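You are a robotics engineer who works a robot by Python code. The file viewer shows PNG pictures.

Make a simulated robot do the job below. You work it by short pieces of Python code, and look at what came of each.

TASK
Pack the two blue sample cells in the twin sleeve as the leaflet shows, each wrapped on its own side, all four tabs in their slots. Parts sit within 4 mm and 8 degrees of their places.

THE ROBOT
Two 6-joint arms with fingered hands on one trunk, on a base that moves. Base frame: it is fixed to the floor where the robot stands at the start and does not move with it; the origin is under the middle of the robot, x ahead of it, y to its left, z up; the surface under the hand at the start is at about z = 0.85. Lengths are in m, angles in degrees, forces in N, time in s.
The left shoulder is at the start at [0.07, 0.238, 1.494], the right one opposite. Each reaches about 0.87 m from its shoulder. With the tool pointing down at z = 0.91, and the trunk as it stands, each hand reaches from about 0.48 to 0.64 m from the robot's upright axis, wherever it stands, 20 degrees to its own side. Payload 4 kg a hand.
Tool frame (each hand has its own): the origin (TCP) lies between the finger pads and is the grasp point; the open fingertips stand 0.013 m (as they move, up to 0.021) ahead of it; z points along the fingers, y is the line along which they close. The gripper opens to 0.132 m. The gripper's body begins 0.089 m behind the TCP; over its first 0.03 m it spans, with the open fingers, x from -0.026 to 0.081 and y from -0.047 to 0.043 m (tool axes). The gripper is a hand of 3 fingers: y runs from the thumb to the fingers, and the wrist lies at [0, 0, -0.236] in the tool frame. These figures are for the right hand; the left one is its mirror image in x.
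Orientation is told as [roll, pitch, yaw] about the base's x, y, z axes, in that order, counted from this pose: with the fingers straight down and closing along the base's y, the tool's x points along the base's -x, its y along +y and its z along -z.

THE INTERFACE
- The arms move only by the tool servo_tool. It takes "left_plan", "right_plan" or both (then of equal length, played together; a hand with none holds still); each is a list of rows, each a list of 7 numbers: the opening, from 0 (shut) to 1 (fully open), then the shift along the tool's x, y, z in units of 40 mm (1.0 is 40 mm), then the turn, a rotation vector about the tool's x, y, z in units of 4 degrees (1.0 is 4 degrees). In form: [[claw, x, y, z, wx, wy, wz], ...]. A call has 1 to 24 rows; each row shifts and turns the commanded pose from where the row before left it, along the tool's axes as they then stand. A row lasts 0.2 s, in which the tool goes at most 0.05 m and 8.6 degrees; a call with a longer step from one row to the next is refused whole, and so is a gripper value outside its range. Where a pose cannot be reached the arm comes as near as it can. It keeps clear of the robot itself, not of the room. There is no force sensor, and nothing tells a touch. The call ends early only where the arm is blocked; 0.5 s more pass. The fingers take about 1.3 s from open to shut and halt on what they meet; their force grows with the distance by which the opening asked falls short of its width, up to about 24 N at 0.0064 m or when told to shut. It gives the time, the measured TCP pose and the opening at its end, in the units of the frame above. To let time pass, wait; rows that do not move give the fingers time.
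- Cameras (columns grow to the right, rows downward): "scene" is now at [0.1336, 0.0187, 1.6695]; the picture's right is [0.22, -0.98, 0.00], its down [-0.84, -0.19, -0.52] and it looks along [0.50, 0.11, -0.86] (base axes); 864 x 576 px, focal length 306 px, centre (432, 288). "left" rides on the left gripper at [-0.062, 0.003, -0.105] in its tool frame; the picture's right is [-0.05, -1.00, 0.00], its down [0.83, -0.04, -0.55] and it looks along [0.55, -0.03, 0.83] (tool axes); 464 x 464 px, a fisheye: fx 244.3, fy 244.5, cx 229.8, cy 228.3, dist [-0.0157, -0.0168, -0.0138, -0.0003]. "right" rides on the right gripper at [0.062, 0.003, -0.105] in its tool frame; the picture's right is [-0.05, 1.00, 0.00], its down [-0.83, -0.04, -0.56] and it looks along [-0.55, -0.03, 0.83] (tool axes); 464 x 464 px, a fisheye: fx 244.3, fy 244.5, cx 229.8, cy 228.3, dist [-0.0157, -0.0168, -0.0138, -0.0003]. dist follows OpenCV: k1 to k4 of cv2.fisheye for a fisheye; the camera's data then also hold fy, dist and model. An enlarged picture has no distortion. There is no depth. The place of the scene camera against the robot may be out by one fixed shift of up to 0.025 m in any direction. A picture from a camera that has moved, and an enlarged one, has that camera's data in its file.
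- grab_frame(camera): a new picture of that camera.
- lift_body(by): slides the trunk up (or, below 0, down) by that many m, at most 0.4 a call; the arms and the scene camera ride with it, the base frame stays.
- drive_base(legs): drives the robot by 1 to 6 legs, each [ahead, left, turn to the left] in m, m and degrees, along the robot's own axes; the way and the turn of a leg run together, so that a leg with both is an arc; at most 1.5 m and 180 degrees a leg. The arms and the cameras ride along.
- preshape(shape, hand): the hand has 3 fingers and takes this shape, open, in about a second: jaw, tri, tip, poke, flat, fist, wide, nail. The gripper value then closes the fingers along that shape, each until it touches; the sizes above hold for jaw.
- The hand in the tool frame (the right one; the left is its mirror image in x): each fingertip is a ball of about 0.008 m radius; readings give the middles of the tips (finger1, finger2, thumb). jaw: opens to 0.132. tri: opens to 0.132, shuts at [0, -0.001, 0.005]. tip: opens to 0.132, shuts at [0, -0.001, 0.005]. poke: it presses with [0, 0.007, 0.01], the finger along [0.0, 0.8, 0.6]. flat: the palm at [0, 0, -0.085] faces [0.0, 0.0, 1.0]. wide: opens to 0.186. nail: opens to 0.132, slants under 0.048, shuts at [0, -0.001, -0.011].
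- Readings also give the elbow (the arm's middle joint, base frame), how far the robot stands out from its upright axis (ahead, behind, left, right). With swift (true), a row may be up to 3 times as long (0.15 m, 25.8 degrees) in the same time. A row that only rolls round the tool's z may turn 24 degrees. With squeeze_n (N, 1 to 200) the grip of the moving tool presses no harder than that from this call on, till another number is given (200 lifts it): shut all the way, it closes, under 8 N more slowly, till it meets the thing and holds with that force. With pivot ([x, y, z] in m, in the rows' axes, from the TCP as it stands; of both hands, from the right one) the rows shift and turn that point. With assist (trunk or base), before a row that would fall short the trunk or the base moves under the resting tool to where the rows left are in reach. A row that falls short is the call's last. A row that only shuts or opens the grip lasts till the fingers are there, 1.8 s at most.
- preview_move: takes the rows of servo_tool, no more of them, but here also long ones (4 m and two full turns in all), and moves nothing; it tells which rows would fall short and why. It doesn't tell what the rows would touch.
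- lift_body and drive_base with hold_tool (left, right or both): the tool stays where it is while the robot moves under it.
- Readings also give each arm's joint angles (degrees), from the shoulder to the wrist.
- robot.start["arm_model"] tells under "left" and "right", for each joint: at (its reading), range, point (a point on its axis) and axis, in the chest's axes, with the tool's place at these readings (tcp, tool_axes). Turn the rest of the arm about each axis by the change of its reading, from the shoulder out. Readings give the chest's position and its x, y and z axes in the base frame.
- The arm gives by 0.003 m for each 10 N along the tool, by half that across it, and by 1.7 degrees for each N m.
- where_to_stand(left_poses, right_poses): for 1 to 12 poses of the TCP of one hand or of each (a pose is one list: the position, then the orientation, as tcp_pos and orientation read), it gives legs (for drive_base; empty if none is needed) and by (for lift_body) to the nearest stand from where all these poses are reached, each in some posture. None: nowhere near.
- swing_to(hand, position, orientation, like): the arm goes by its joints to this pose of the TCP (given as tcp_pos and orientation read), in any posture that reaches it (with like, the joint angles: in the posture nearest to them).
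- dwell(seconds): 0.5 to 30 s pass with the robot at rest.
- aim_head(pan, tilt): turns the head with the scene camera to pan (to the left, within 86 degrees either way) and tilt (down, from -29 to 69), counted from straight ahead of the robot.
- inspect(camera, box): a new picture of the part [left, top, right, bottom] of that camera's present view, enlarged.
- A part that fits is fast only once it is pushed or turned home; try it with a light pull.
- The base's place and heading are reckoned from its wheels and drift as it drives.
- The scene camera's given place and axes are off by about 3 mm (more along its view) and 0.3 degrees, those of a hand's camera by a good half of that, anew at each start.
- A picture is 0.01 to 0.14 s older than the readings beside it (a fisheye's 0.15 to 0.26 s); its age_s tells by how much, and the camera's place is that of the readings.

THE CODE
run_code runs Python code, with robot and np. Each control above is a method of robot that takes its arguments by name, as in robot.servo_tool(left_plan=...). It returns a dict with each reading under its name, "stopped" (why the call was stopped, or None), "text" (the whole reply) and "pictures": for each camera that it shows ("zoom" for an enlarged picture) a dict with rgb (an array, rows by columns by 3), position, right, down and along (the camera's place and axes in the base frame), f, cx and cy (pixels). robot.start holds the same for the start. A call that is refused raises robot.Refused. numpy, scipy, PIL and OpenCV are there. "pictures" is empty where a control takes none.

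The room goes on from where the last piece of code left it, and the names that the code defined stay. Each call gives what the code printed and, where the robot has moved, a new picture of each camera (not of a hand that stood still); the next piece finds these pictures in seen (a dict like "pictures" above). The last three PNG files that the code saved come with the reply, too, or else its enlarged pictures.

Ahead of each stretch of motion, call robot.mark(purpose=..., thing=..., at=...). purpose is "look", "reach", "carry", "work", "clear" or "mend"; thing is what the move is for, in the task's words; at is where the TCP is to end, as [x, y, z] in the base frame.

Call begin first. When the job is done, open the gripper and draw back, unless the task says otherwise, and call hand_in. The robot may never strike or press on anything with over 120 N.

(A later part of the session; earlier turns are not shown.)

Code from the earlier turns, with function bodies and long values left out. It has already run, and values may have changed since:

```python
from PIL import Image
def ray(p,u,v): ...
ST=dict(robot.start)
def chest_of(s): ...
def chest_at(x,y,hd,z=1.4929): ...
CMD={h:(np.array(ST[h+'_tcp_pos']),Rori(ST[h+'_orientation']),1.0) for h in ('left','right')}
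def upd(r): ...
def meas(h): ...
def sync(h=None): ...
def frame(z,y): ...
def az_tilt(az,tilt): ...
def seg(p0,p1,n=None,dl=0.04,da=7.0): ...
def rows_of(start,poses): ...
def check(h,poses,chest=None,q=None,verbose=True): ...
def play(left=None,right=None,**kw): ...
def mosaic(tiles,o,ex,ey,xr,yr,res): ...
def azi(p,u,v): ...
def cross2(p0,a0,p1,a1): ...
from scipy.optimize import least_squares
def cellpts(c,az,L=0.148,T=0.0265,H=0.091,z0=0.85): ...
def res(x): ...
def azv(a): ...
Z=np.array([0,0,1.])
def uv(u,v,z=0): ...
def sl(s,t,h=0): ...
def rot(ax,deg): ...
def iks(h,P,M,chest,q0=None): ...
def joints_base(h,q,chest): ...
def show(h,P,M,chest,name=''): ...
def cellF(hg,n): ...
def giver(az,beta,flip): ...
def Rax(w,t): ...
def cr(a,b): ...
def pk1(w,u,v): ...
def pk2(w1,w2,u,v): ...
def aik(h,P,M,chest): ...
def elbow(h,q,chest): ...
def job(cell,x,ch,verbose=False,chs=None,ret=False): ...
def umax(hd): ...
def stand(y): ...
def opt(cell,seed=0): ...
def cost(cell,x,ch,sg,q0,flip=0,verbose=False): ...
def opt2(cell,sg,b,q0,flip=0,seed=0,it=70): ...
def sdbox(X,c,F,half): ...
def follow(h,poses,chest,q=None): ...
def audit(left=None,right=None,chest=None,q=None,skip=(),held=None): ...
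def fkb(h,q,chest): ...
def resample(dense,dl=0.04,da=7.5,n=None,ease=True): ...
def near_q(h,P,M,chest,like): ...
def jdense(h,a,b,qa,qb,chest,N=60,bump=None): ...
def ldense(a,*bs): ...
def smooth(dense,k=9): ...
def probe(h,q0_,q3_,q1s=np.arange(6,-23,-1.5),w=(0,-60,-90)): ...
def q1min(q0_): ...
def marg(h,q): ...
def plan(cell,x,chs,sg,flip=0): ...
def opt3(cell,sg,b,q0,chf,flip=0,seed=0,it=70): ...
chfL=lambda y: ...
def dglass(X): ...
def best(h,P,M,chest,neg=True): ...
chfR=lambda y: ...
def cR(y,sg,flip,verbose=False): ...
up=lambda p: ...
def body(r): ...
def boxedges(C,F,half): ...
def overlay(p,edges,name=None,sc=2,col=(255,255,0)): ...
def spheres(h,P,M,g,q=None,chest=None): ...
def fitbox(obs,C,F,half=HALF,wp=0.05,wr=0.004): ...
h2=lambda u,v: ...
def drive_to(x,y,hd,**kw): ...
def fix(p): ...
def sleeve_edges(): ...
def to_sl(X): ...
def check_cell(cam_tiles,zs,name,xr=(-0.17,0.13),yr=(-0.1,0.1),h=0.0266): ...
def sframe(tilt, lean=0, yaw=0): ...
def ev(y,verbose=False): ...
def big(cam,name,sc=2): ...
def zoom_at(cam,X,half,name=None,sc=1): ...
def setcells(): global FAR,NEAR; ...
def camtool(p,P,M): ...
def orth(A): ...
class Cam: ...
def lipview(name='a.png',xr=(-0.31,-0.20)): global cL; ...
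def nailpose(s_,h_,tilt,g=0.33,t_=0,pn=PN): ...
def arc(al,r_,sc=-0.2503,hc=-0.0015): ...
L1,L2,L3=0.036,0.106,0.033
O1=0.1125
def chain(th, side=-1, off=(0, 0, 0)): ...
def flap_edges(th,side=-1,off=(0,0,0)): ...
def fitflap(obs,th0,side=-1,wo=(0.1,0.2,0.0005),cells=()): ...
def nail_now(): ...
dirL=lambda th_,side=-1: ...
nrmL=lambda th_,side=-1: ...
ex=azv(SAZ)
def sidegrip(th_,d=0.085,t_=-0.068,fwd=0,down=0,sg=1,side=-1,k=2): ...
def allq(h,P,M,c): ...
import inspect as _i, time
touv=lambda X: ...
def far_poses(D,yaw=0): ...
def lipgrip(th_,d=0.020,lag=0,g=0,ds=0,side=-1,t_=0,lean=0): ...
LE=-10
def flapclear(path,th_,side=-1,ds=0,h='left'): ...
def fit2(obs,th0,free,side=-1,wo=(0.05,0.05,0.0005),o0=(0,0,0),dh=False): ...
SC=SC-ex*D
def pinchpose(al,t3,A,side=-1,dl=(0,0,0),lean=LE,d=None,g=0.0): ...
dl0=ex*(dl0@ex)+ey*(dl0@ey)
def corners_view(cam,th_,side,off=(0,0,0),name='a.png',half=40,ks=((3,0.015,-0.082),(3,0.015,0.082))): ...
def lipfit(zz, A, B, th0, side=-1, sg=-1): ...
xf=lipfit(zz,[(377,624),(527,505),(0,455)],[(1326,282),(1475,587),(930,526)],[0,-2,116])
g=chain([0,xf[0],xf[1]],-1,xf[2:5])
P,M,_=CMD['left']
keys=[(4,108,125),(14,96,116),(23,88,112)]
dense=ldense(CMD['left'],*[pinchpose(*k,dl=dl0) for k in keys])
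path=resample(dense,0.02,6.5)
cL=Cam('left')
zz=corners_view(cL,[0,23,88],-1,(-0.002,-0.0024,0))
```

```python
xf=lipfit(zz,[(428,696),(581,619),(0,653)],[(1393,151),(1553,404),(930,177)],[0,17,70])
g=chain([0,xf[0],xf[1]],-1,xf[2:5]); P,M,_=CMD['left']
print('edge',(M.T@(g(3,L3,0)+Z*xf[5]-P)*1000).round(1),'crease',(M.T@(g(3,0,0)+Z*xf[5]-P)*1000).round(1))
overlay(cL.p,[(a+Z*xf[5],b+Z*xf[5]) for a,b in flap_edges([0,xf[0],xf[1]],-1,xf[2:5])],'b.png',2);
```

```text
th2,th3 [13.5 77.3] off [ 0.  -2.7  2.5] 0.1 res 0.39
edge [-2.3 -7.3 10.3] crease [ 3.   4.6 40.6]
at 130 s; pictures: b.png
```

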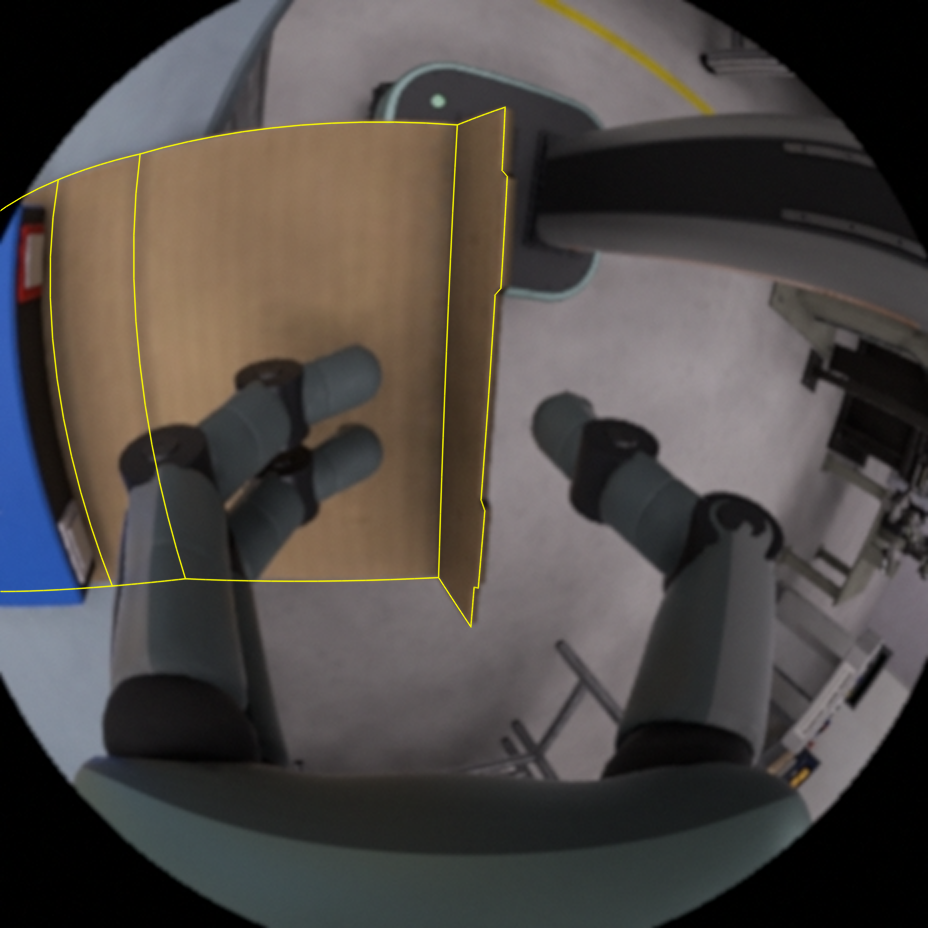

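```python
from scipy.optimize import minimize
from PIL import ImageDraw
def handcirc(h,P,M,g):
    sx=1 if h=='right' else -1; w=g*0.066+0.008; L=[]
    kn=np.interp(w,[0.008,0.019,0.041,0.074],[0.047,0.052,0.058,0.059]); di=np.interp(w,[0.008,0.019,0.041,0.074],[0.027,0.036,0.053,0.069])
    for x_,sy in ((0.012,1),(-0.012,1),(0,-1)):
        K=np.array([[w,0.005,0.008],[di,-0.013,0.0095],[kn,-0.042,0.011],[0.031,-0.085,0.011]])
        for a,b,n in ((0,1,6),(1,2,5),(2,3,3)):
            for k in np.arange(n)/n:
                y_,z_,r=K[a]+(K[b]-K[a])*k; L.append((x_,sy*y_,z_,r))
    L+=[(0,0.005,-0.125,0.034),(0,0.022,-0.11,0.028),(0,-0.022,-0.11,0.028),(0.062*sx,0,-0.108,0.022)]
    L=np.array(L); return P+L[:,:3]@M.T,L[:,3]
def flat2(X,side): d=X-SC; return np.stack([-side*(d@ex),d[...,2]],-1)
LL=np.array([L1,L2,L3+0.001])
def nodes(th):
    a=np.cumsum(th); d=np.stack([-np.cos(a),np.sin(a)],1); n=np.stack([np.sin(a),np.cos(a)],1)
    o=np.vstack([[-O1,0],np.array([-O1,0])+np.cumsum(d*LL[:,None],0)]); return o,d,n
def simflap(poses,th0,r0,side=-1,mu=0.8,h='left',sub=6,k=0.1,ye=35,fr=5,edge=-0.15,other=False):
    th=np.radians(np.array(th0,float)); r=np.radians(np.array(r0,float)); ye=np.radians(ye); fr=np.radians(fr)*k; kc=4000.
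    dn=[poses[0]]
    for p in poses[1:]: dn+=seg(dn[-1],p,n=sub)
    out=[]; Cp=None; Mp=None; N=np.zeros(0)
    bx=[(-0.1045,-0.0145,0.0265),(0.0145,0.1045,0.0265)]+([(0.0035,0.1155,0.039)] if other else [])
    for ii,p in enumerate(dn):
        X,rad=handcirc(h,*p); C=flat2(X,side); Cp=C if Cp is None else Cp
        def pen(t_):
            o,d,n=nodes(t_); rel=C[:,None]-(o[:3]-n*0.0015)[None]; l=np.clip((rel*d).sum(-1),0,LL-np.array([0,0,0.0015])); v=rel-l[...,None]*d; ds=np.linalg.norm(v,axis=-1)
            return np.maximum(rad[:,None]+0.0015-ds,0),l,v/ds[...,None],o,d,n
        def env(o,d,n):
            pts=np.vstack([o[j]+np.linspace(0,LL[j],12)[1:,None]*d[j]-n[j]*m for j in range(3) for m in (0,0.003)])
            b=np.where(pts[:,0]>edge,np.maximum(-0.003-pts[:,1],0),0); cs=[]
            for x0,x1,y1 in bx: cs.append(np.maximum(np.minimum(np.minimum(pts[:,0]-x0,x1-pts[:,0]),y1-pts[:,1]),0))
            return b,cs
        t0=th.copy(); o0,d0,n0=nodes(t0); fc=[]
        for it in range(3):
            def E(t_):
                pe,l,nv,o,d,n=pen(t_); e=np.abs(t_-r); En=np.where(e<ye,0.5*k*e**2,k*ye*(e-ye/2)).sum()+fr*np.sqrt((t_-t0)**2+1e-5).sum()+0.5*kc*(pe**2).sum()
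                b,cs=env(o,d,n); En+=0.5*kc*((b**2).sum()+sum((c**2).sum() for c in cs))+0.75*(LL*(o[:3,1]+o[1:,1])/2).sum()
                for j,m,Nn,lj,tv in fc: En+=mu*Nn*np.sqrt((((o[m]+d[m]*lj)-(o0[m]+d0[m]*lj)-(C[j]-Cp[j]))@tv)**2+1e-9)
                return En*1e3
            th=minimize(E,th,method='BFGS',options={'gtol':1e-2,'maxiter':40}).x
            pe,l,nv,o,d,n=pen(th); fc=[(j,m,kc*pe[j,m],l[j,m],np.array([-nv[j,m,1],nv[j,m,0]])) for j,m in zip(*np.nonzero(pe>1e-6))]
        r=np.clip(r,th-ye,th+ye); Cp=C
        if ii%sub==0: out.append((np.degrees(th),np.degrees(r),C,rad,kc*pe.sum(),[kc*c.sum() for c in env(o,d,n)[1]]))
    return out
def drawsim(out,name,idx=None,cols=4,W=430,H=330,x0=-0.33,sc=1100):
    idx=list(idx if idx is not None else range(len(out))); rows=-(-len(idx)//cols); im=Image.new('RGB',(W*cols,H*rows),'white'); dr=ImageDraw.Draw(im)
    for n_,i in enumerate(idx):
        th,r,C,rad,F,Fc=out[i]; ox,oy=(n_%cols)*W,(n_//cols)*H; T=lambda p:(ox+(p[0]-x0)*sc,oy+H-40-p[1]*sc)
        for a,b in ((-0.1045,-0.0145),(0.0145,0.06)): dr.rectangle([T((a,0.0265)),T((b,0))],fill='royalblue')
        for c,q in zip(C,rad): dr.ellipse([T(c+[-q,q]),T(c+[q,-q])],outline='gray')
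        o,d,n=nodes(np.radians(th)); dr.line([T((0.06,0))]+[T(p) for p in o],fill='brown',width=3)
        dr.text((ox+5,oy+5),f'{i} th {th.round()} rest {r.round()} F {F:.1f} cell {np.round(Fc,1)}',fill='black')
    im.save(name)
def tips2(th_,a,b,gap_t=0,gap_f=0,side=-1,lean=LE,t_=0):
    f=chain(th_,side); T=f(2,L2-a,t_,-0.011-gap_t); F=f(3,b,t_,-0.011-gap_f); return T,F
def pose_tf(T,F,lean=LE):
    v=F-T; w=np.linalg.norm(v)/2; tilt=np.degrees(np.arctan2(v[2],v@ex)); M=sframe(tilt); M=rot(M[:,1],lean)@M
    return ((T+F)/2-M[:,2]*0.0045,M,float((w-0.008)/0.066))
def pose_t(T,tilt,g,lean=LE):
    M=sframe(tilt); M=rot(M[:,1],lean)@M; return (T-M@np.array([0,-(g*0.066+0.008),0.004]),M,g)
thN=np.array([0,14.8,77.]); f=chain(thN)
K=[CMD['left'],pose_t(f(2,L2+0.032,0,0.012),8,0.42),pose_t(f(2,L2+0.02,0,-0.02),35,0.52),pose_t(f(2,L2-0.012,0,-0.018),48,0.55)]
for th_,a,tl in (([10,20,77],0.02,50),([22,28,77],0.028,52),([32,34,77],0.036,54),([37,42,77],0.042,56)):
    K.append(pose_t(chain(th_)(2,L2-a,0,-0.011),tl,0.55))
for th_,a in (([30,52,80],0.045),([12,72,95],0.045),([0,85,112],0.045),([0,85,130],0.045)): K.append(pose_tf(*tips2(th_,a,0.022)))
print([(round(np.degrees(np.arctan2(p[1][:,1][2],p[1][:,1]@ex))),round(p[2],2)) for p in K])
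t0_=time.time(); out=simflap(K,thN,[0,21,77]); print(time.time()-t0_); drawsim(out,'a.png')
```

```text
[(-22, 0.3), (8, 0.42), (35, 0.52), (48, 0.55), (50, 0.55), (52, 0.55), (54, 0.55), (56, 0.55), (71, 0.39), (64, 0.36), (58, 0.32), (53, 0.28)]
4.059542894363403
at 130 s; pictures: a.png
```

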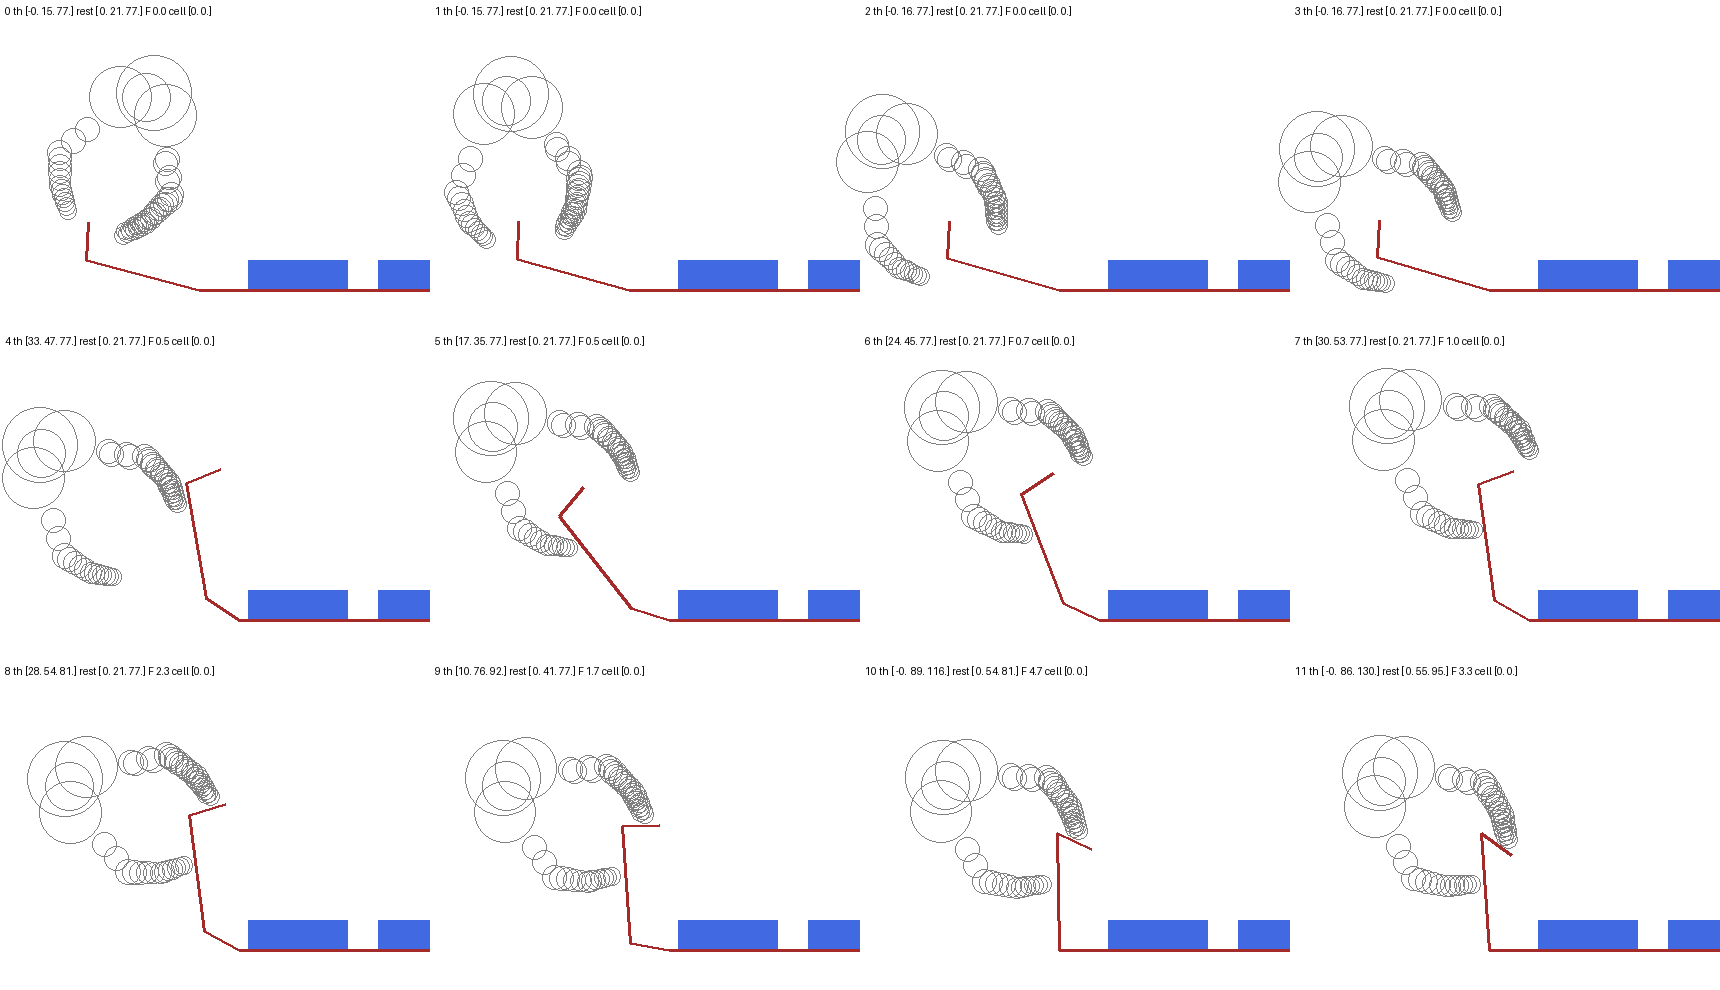

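```python
src=_i.getsource(simflap).replace("th=minimize(E,th,method='BFGS',options={'gtol':1e-2,'maxiter':40}).x","th=minimize(E,th,method='SLSQP',bounds=[(a-0.15,a+0.15) for a in t0],options={'ftol':1e-7,'maxiter':60,'eps':1e-7}).x")
exec(src)
K=[CMD['left'],pose_t(f(2,L2+0.028,0,0.008),8,0.42),pose_t(f(2,L2+0.016,0,-0.018),33,0.52),pose_t(f(2,L2-0.014,0,-0.016),45,0.52)]
for th_,a,tl in (([10,22,77],0.02,47),([18,34,77],0.026,50),([25,44,77],0.032,54),([30,52,77],0.036,58)):
    K.append(pose_t(chain(th_)(2,L2-a,0,-0.011),tl,0.5))
for th_,a in (([29,54,78],0.032),([12,73,88],0.036),([0,86,104],0.04),([0,87,118],0.044),([0,87,129],0.047)): K.append(pose_tf(*tips2(th_,a,0.021)))
print([(round(np.degrees(np.arctan2(p[1][:,1][2],p[1][:,1]@ex))),round(p[2],2)) for p in K])
for mu in (0.3,1.2):
    out=simflap(K,thN,[0,21,77],mu=mu); print(mu,[tuple(o[0].round().astype(int).tolist()) for o in out])
drawsim(out,'a.png',idx=range(1,13))
path=resample(ldense(*K[:8]),0.025,7); audit(left=path,skip=('cellF',)); audit(left=K[7:],skip=('cellF',))
```

```text
[(-22, 0.3), (8, 0.42), (33, 0.52), (45, 0.52), (47, 0.5), (50, 0.5), (54, 0.5), (58, 0.5), (65, 0.3), (61, 0.31), (57, 0.31), (55, 0.3), (54, 0.29)]
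0.3 [(0, 15, 77), (0, 15, 77), (0, 16, 77), (0, 16, 77), (7, 25, 77), (18, 34, 77), (26, 42, 77), (33, 48, 77), (32, 51, 86), (13, 73, 91), (0, 88, 105), (0, 87, 117), (0, 87, 128)]
1.2 [(0, 15, 77), (0, 15, 77), (0, 16, 77), (0, 16, 77), (7, 25, 77), (17, 36, 77), (23, 47, 77), (27, 56, 77), (35, 46, 91), (13, 73, 92), (0, 89, 105), (-1, 92, 125), (0, 90, 133)]
left 16 rows; unreachable 0 margin 5.5 maxstep 11.0 end q [-30.   2.   0. 110.  16. -22. -10.]
  clear {'table': 0.065, 'glass': 0.321, 'leaf': 0.426, 'leafback': 0.479, 'leafbase': 0.459, 'cellN': 0.075}
  arm-arm 0.3 at row 0
left 6 rows; unreachable 0 margin 30.8 maxstep 23.0 end q [-28.   2.   0. 104.  17. -22. -11.]
  clear {'table': 0.055, 'glass': 0.361, 'leaf': 0.427, 'leafback': 0.479, 'leafbase': 0.453, 'cellN': 0.058}
  arm-arm 0.314 at row 0
at 130 s; pictures: a.png
```

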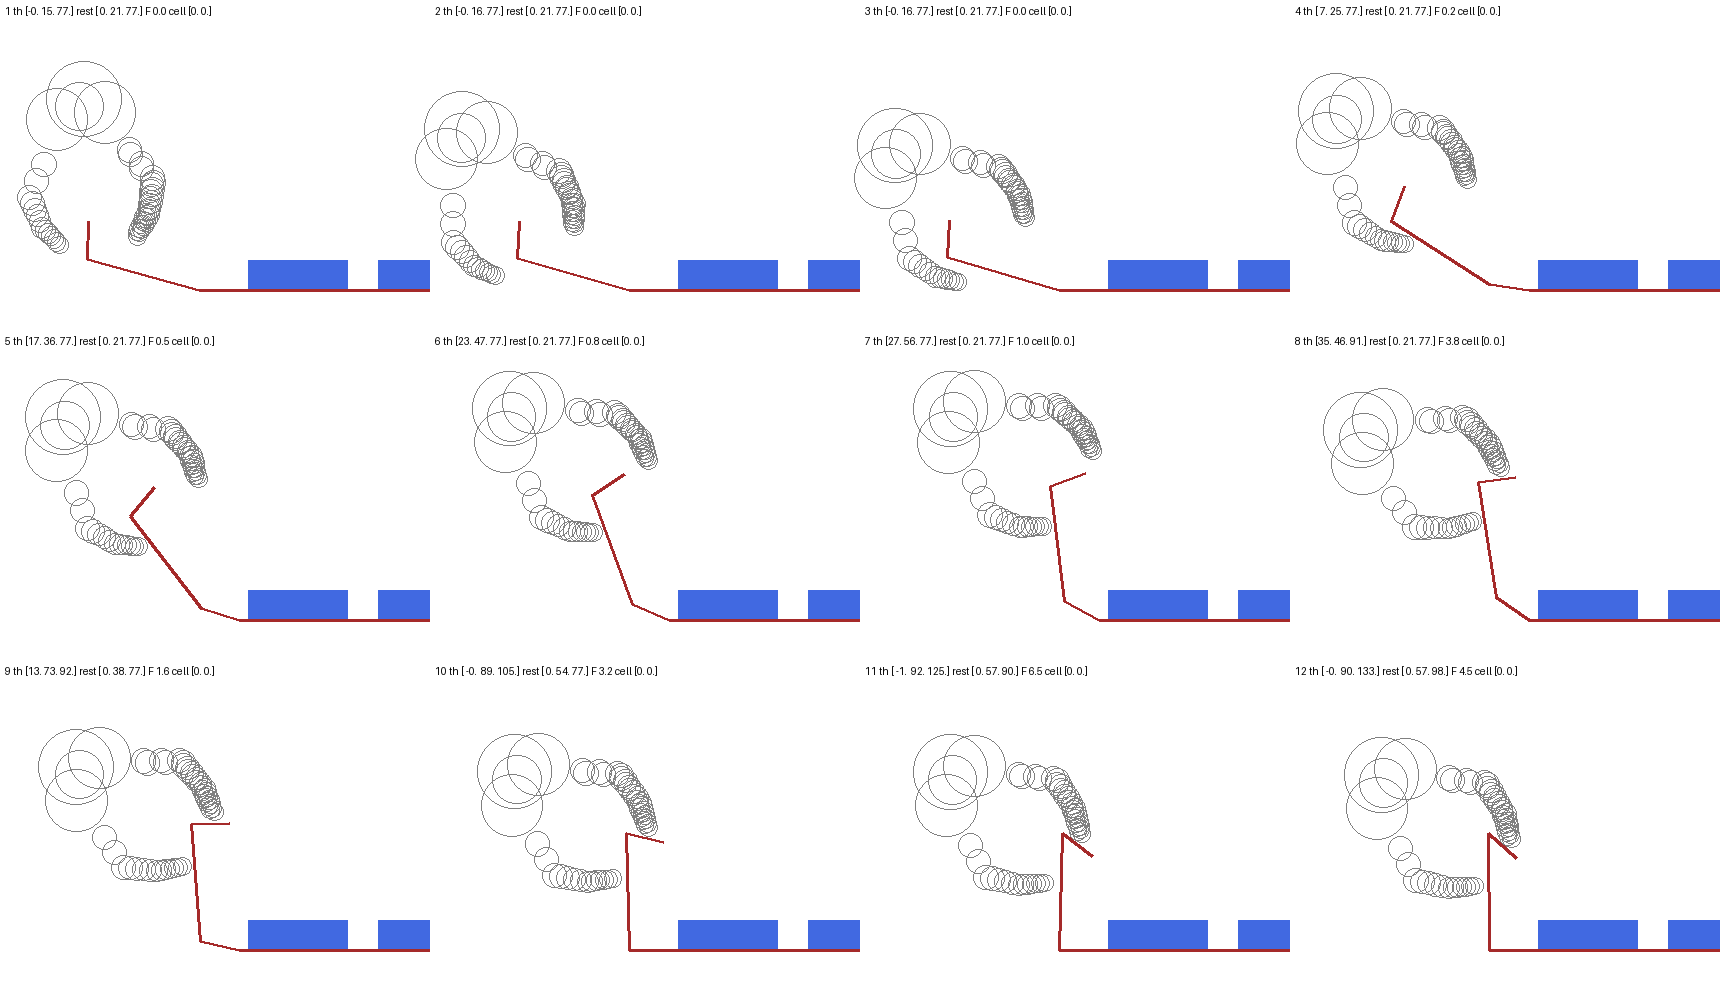

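```python
path=resample(ldense(*K[:8]),0.025,7)+resample(ldense(*K[7:12]),0.008,4,n=7)
print(len(path),[round(p[2],2) for p in path])
robot.mark(purpose='work',thing='near flap of the twin sleeve',at=list(map(float,path[-1][0])))
play(left=path); print(ST['left_fingertips'])
cL=Cam('left'); overlay(cL.p,flap_edges([0,88,119],-1,(-0.001,-0.0024,0)),'b.png',2)
zs=zoom_at('scene',sl(-0.12,0,0.05),60); overlay(zs,flap_edges([0,88,119]),'c.png',2)
zz=corners_view(cL,[0,88,119],-1,(-0.002,-0.0024,0),half=50,ks=((3,0.0,-0.082),(3,0.0,0.082)))
```

```text
23 [np.float64(0.31), np.float64(0.34), np.float64(0.37), np.float64(0.39), np.float64(0.42), np.float64(0.44), np.float64(0.47), np.float64(0.5), np.float64(0.52), np.float64(0.52), np.float64(0.52), np.float64(0.5), np.float64(0.5), np.float64(0.5), np.float64(0.5), np.float64(0.5), np.float64(0.45), np.float64(0.34), np.float64(0.3), np.float64(0.31), np.float64(0.31), np.float64(0.31), np.float64(0.3)]
left at [ 0.3386 -0.0151  0.9417] err mm [-0.8 -0.9  2. ] deg [ 0.2  0.2 -0.1] grip 0.0384 t 135.1
[[-0.0121, 0.0269, 0.0056], [0.012, 0.0279, 0.0047], [0.0001, -0.0246, 0.0036]]
at 135 s; pictures: scene, left, b.png, c.png, a.png
```

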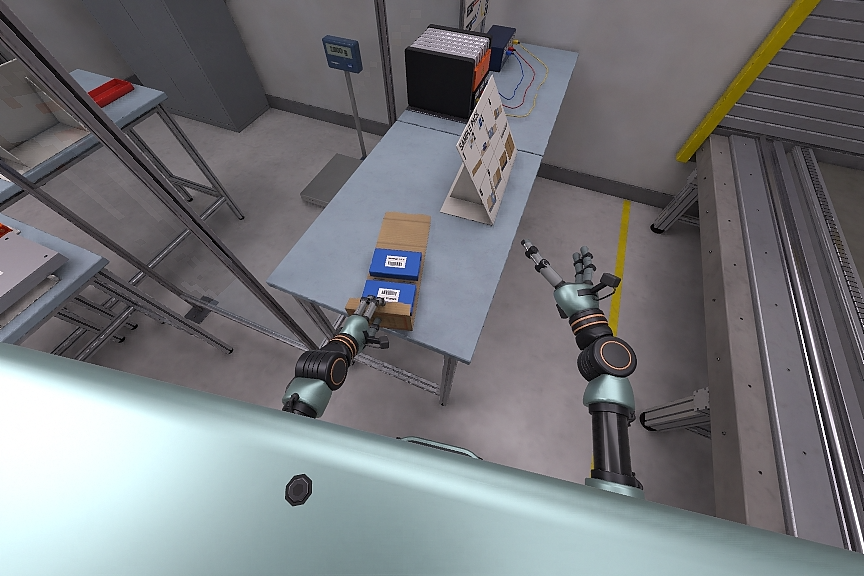

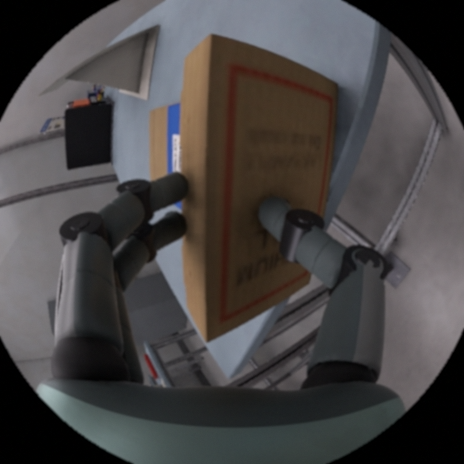

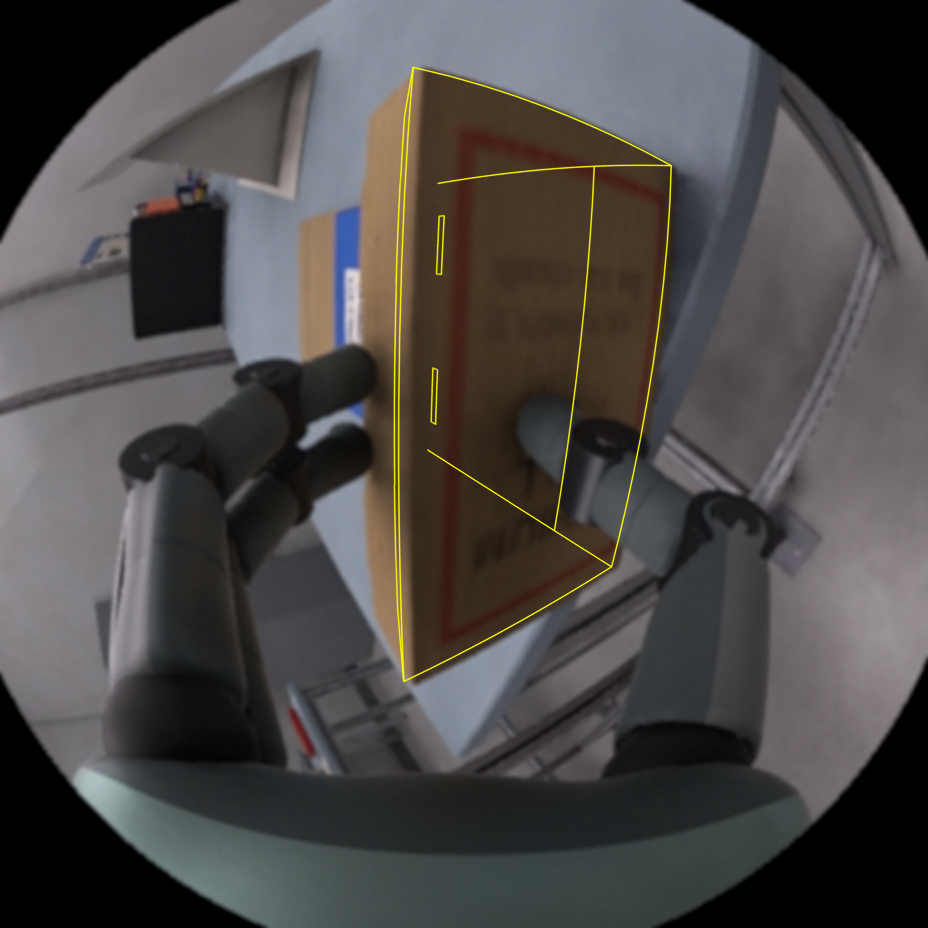

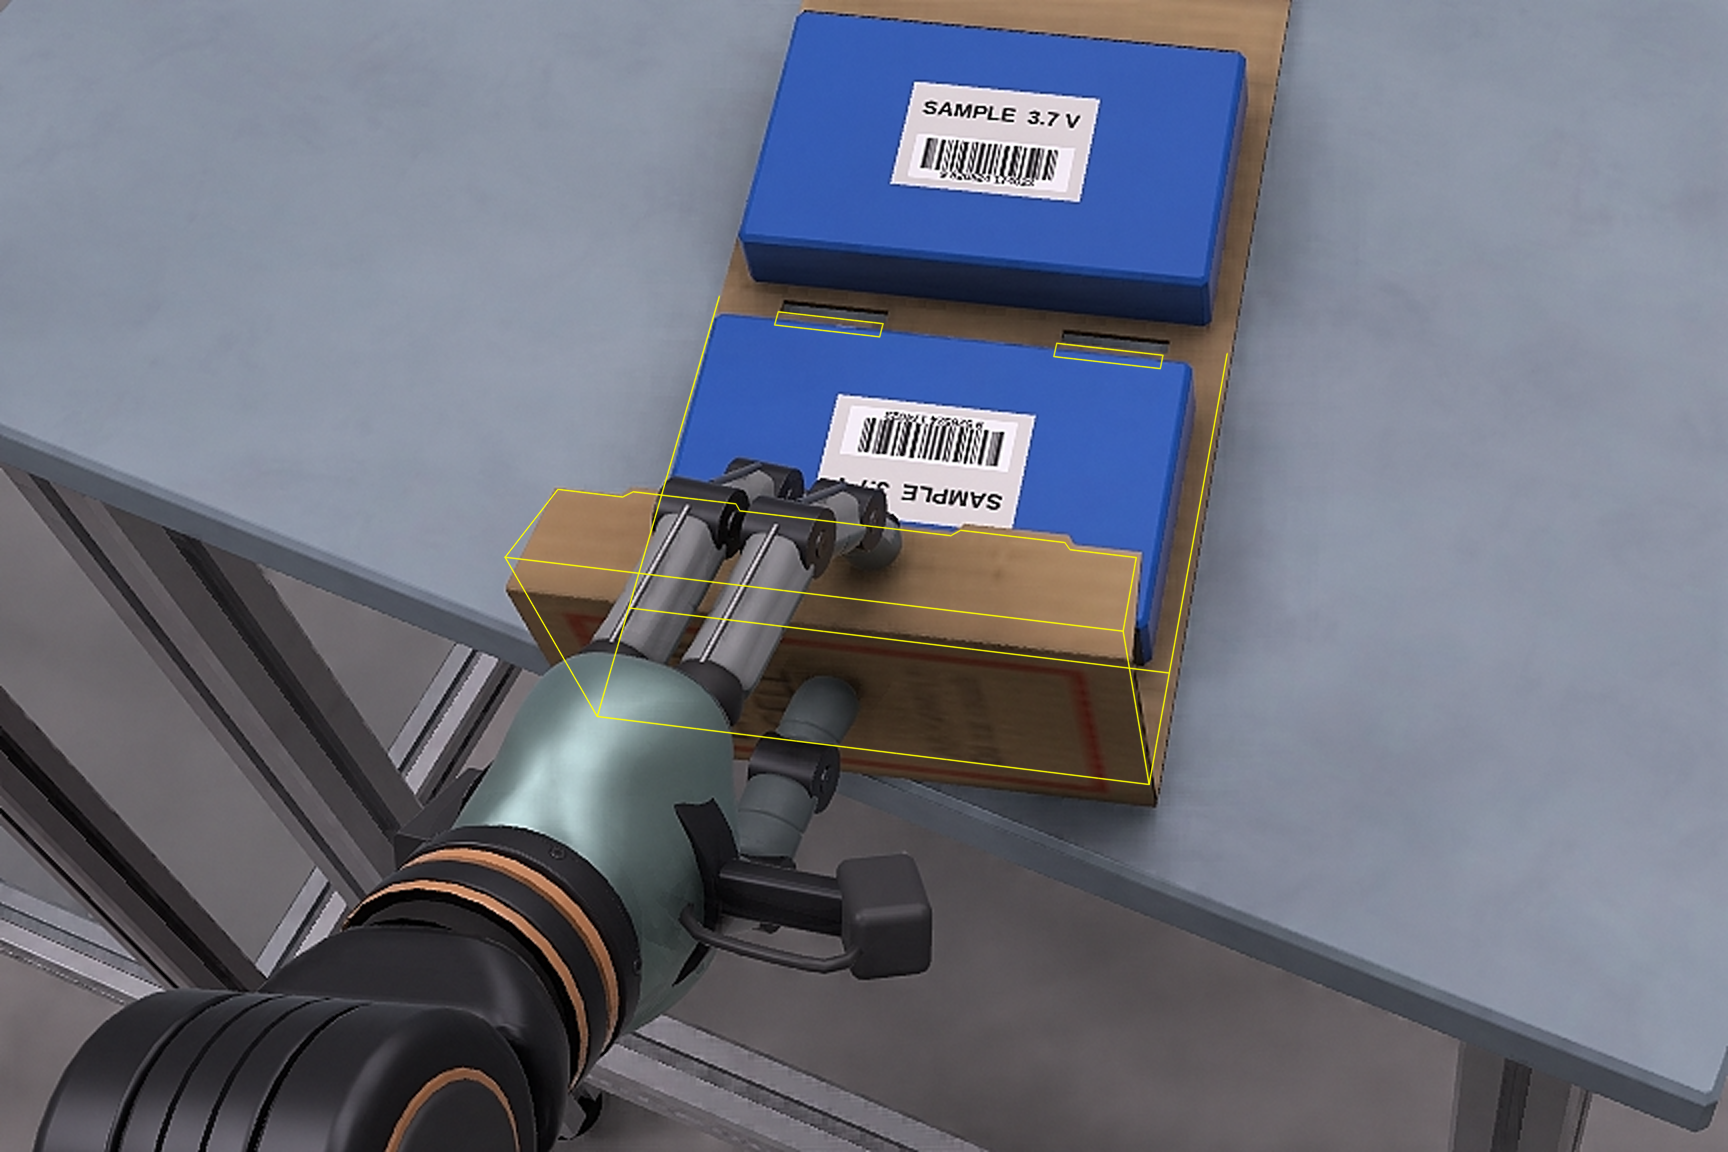

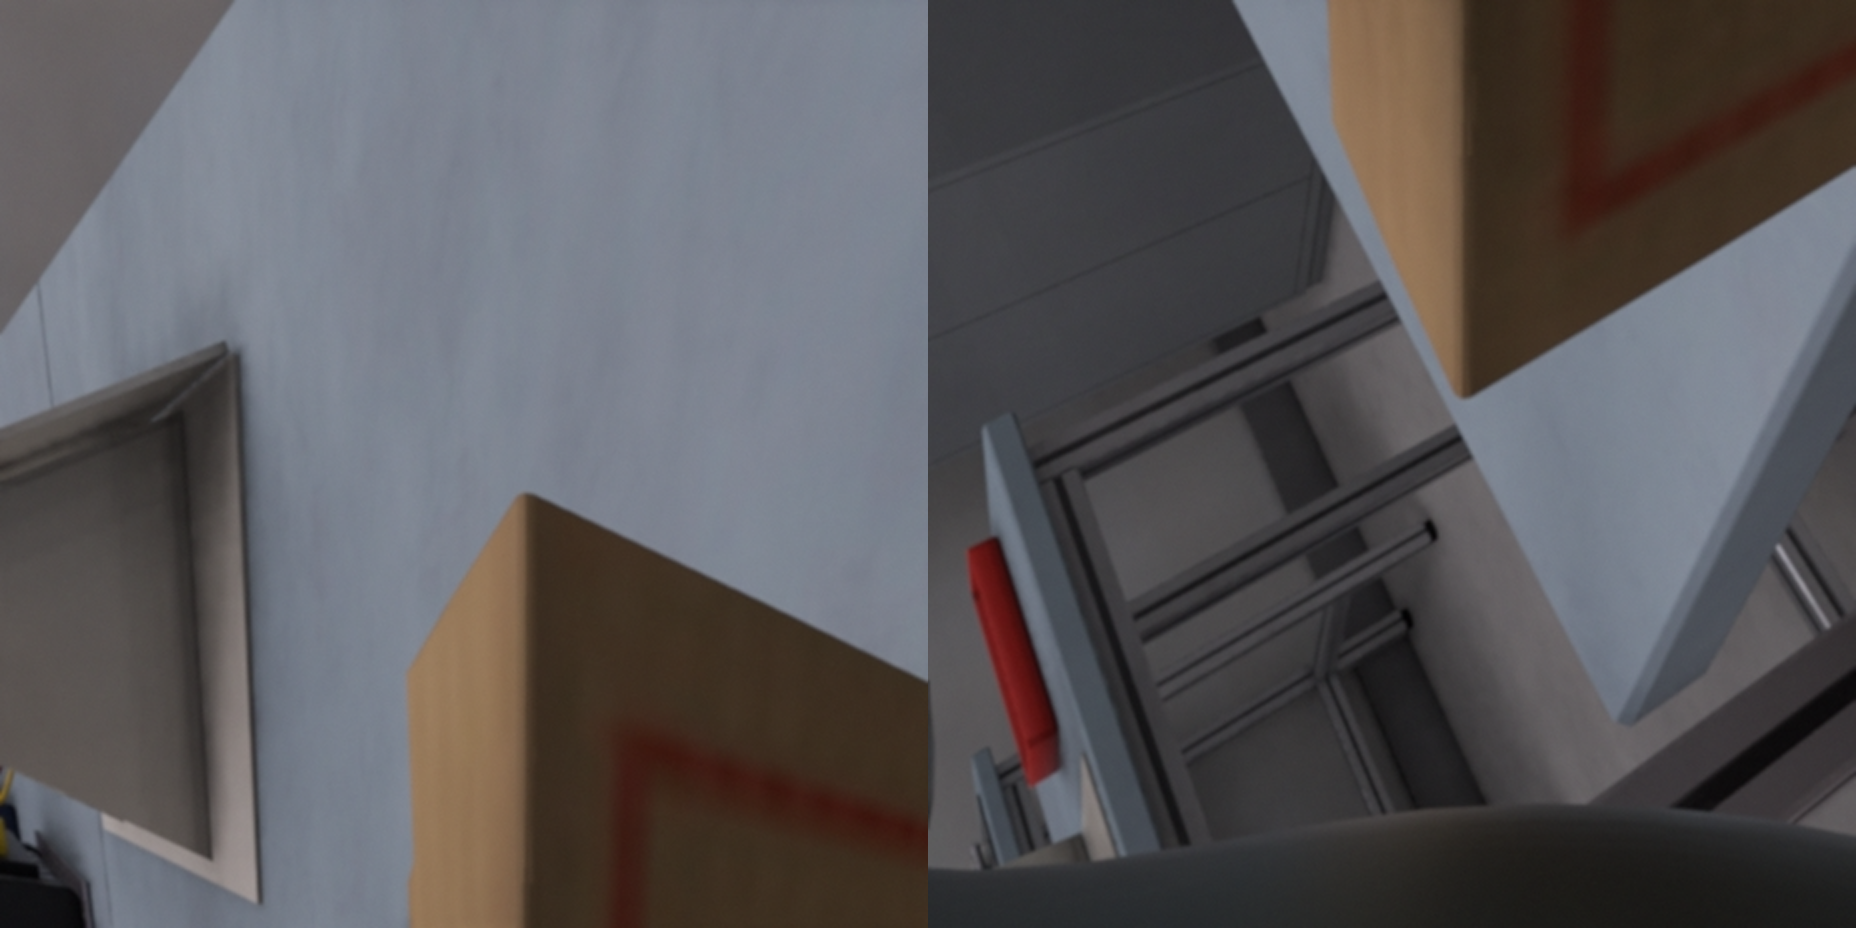

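```python
def lipfit_out(zz,A,B,th0,side=-1,sg=-1,free1=False):
    pa=[h2(*a) for a in A]; pb=[h2(b[0]-928,b[1]) for b in B]; th0=np.array(th0,float)
    def f(x):
        g=chain([x[6],x[0],x[1]],side,(x[2],x[3],x[4])); out=[]
        for z_,pp,t_ in ((zz[0],pa,sg),(zz[1],pb,-sg)):
            o=np.array(z_['position'])-Z*x[5]; c=g(3,0,t_*0.082); b=g(3,0,t_*0.082,-1)+g(2,L2,t_*0.082,-1)-2*c; b*=0.003/np.linalg.norm(b)
            out+=list(np.cross(c+b-o,ray(z_,*pp[0])))+list(np.cross(g(3,L3,t_*0.0795,-0.003)-o,ray(z_,*pp[1])))
            n_=np.cross(g(2,0,t_*0.082,-0.003)-o,g(2,L2,t_*0.082,-0.003)-o); out.append(n_@ray(z_,*pp[2])/np.linalg.norm(n_)*0.15)
        return np.r_[out,x[2]*0.02,x[3]*0.02,x[4]*1e-4,x[5]*0.1,(x[6]-th0[0])*(1e-6 if free1 else 1)]
    s=least_squares(f,np.r_[th0[1:],0,0,0,0,th0[0]],x_scale=[1,1,0.001,0.001,1,0.001,1]); print('th',s.x[[6,0,1]].round(1),'off',(s.x[[2,3,5]]*1000).round(1),s.x[4].round(1),'res',(np.abs(f(s.x)).max()*1000).round(2)); return s.x
xf=lipfit_out(zz,[(527,493),(409,672),(927,682)],[(1465,398),(1334,125),(1855,165)],[0,88,105])
g=chain([xf[6],xf[0],xf[1]],-1,xf[2:5]); P,M,_=CMD['left']
for tip in ST['left_fingertips']:
    X=P+M@np.array(tip)-Z*xf[5]; c=g(3,0,0)
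    print('lip d,n',round((X-c)@(g(3,1,0)-c)*1000,1),round((X-c)@(g(3,0,0,1)-c)*1000,1),' lid a,n',round((X-c)@(g(2,L2-1,0)-c)*1000,1),round((X-c)@(g(2,L2,0,1)-c)*1000,1))
```

```text
th [ -0.   86.4 103.6] off [ 1.  -0.1 -3.8] 0.8 res 0.51
lip d,n 21.1 -8.4  lid a,n -3.2 22.5
lip d,n 24.9 -8.0  lid a,n -1.9 26.0
lip d,n -0.7 38.1  lid a,n 36.9 -9.6
at 135 s; pictures: none, as the robot has not moved
```

```python
P,M,g0=CMD['left']; dv=-ex*0.0015-Z*0.0105
path=[(P+dv*k,M,g0) for k in (0.3,0.7,1.0)]
robot.mark(purpose='work',thing='lip of the near flap',at=list(map(float,path[-1][0])))
play(left=path); print(ST['left_fingertips'])
cL=Cam('left')
zs=zoom_at('scene',sl(-0.12,0,0.05),60); overlay(zs,flap_edges([0,87,128]),'c.png',2)
zz=corners_view(cL,[0,88,125],-1,(-0.0,-0.0,0),half=50,ks=((3,0.0,-0.082),(3,0.0,0.082)))
```

```text
left at [ 0.3394 -0.0149  0.9314] err mm [1.2 0.3 2.2] deg [ 0.5 -0.2 -0.2] grip 0.0431 t 136.1
[[-0.0125, 0.0297, 0.0044], [0.0119, 0.0308, 0.0045], [0.0004, -0.0293, 0.0043]]
at 136 s; pictures: scene, left, c.png, a.png
```

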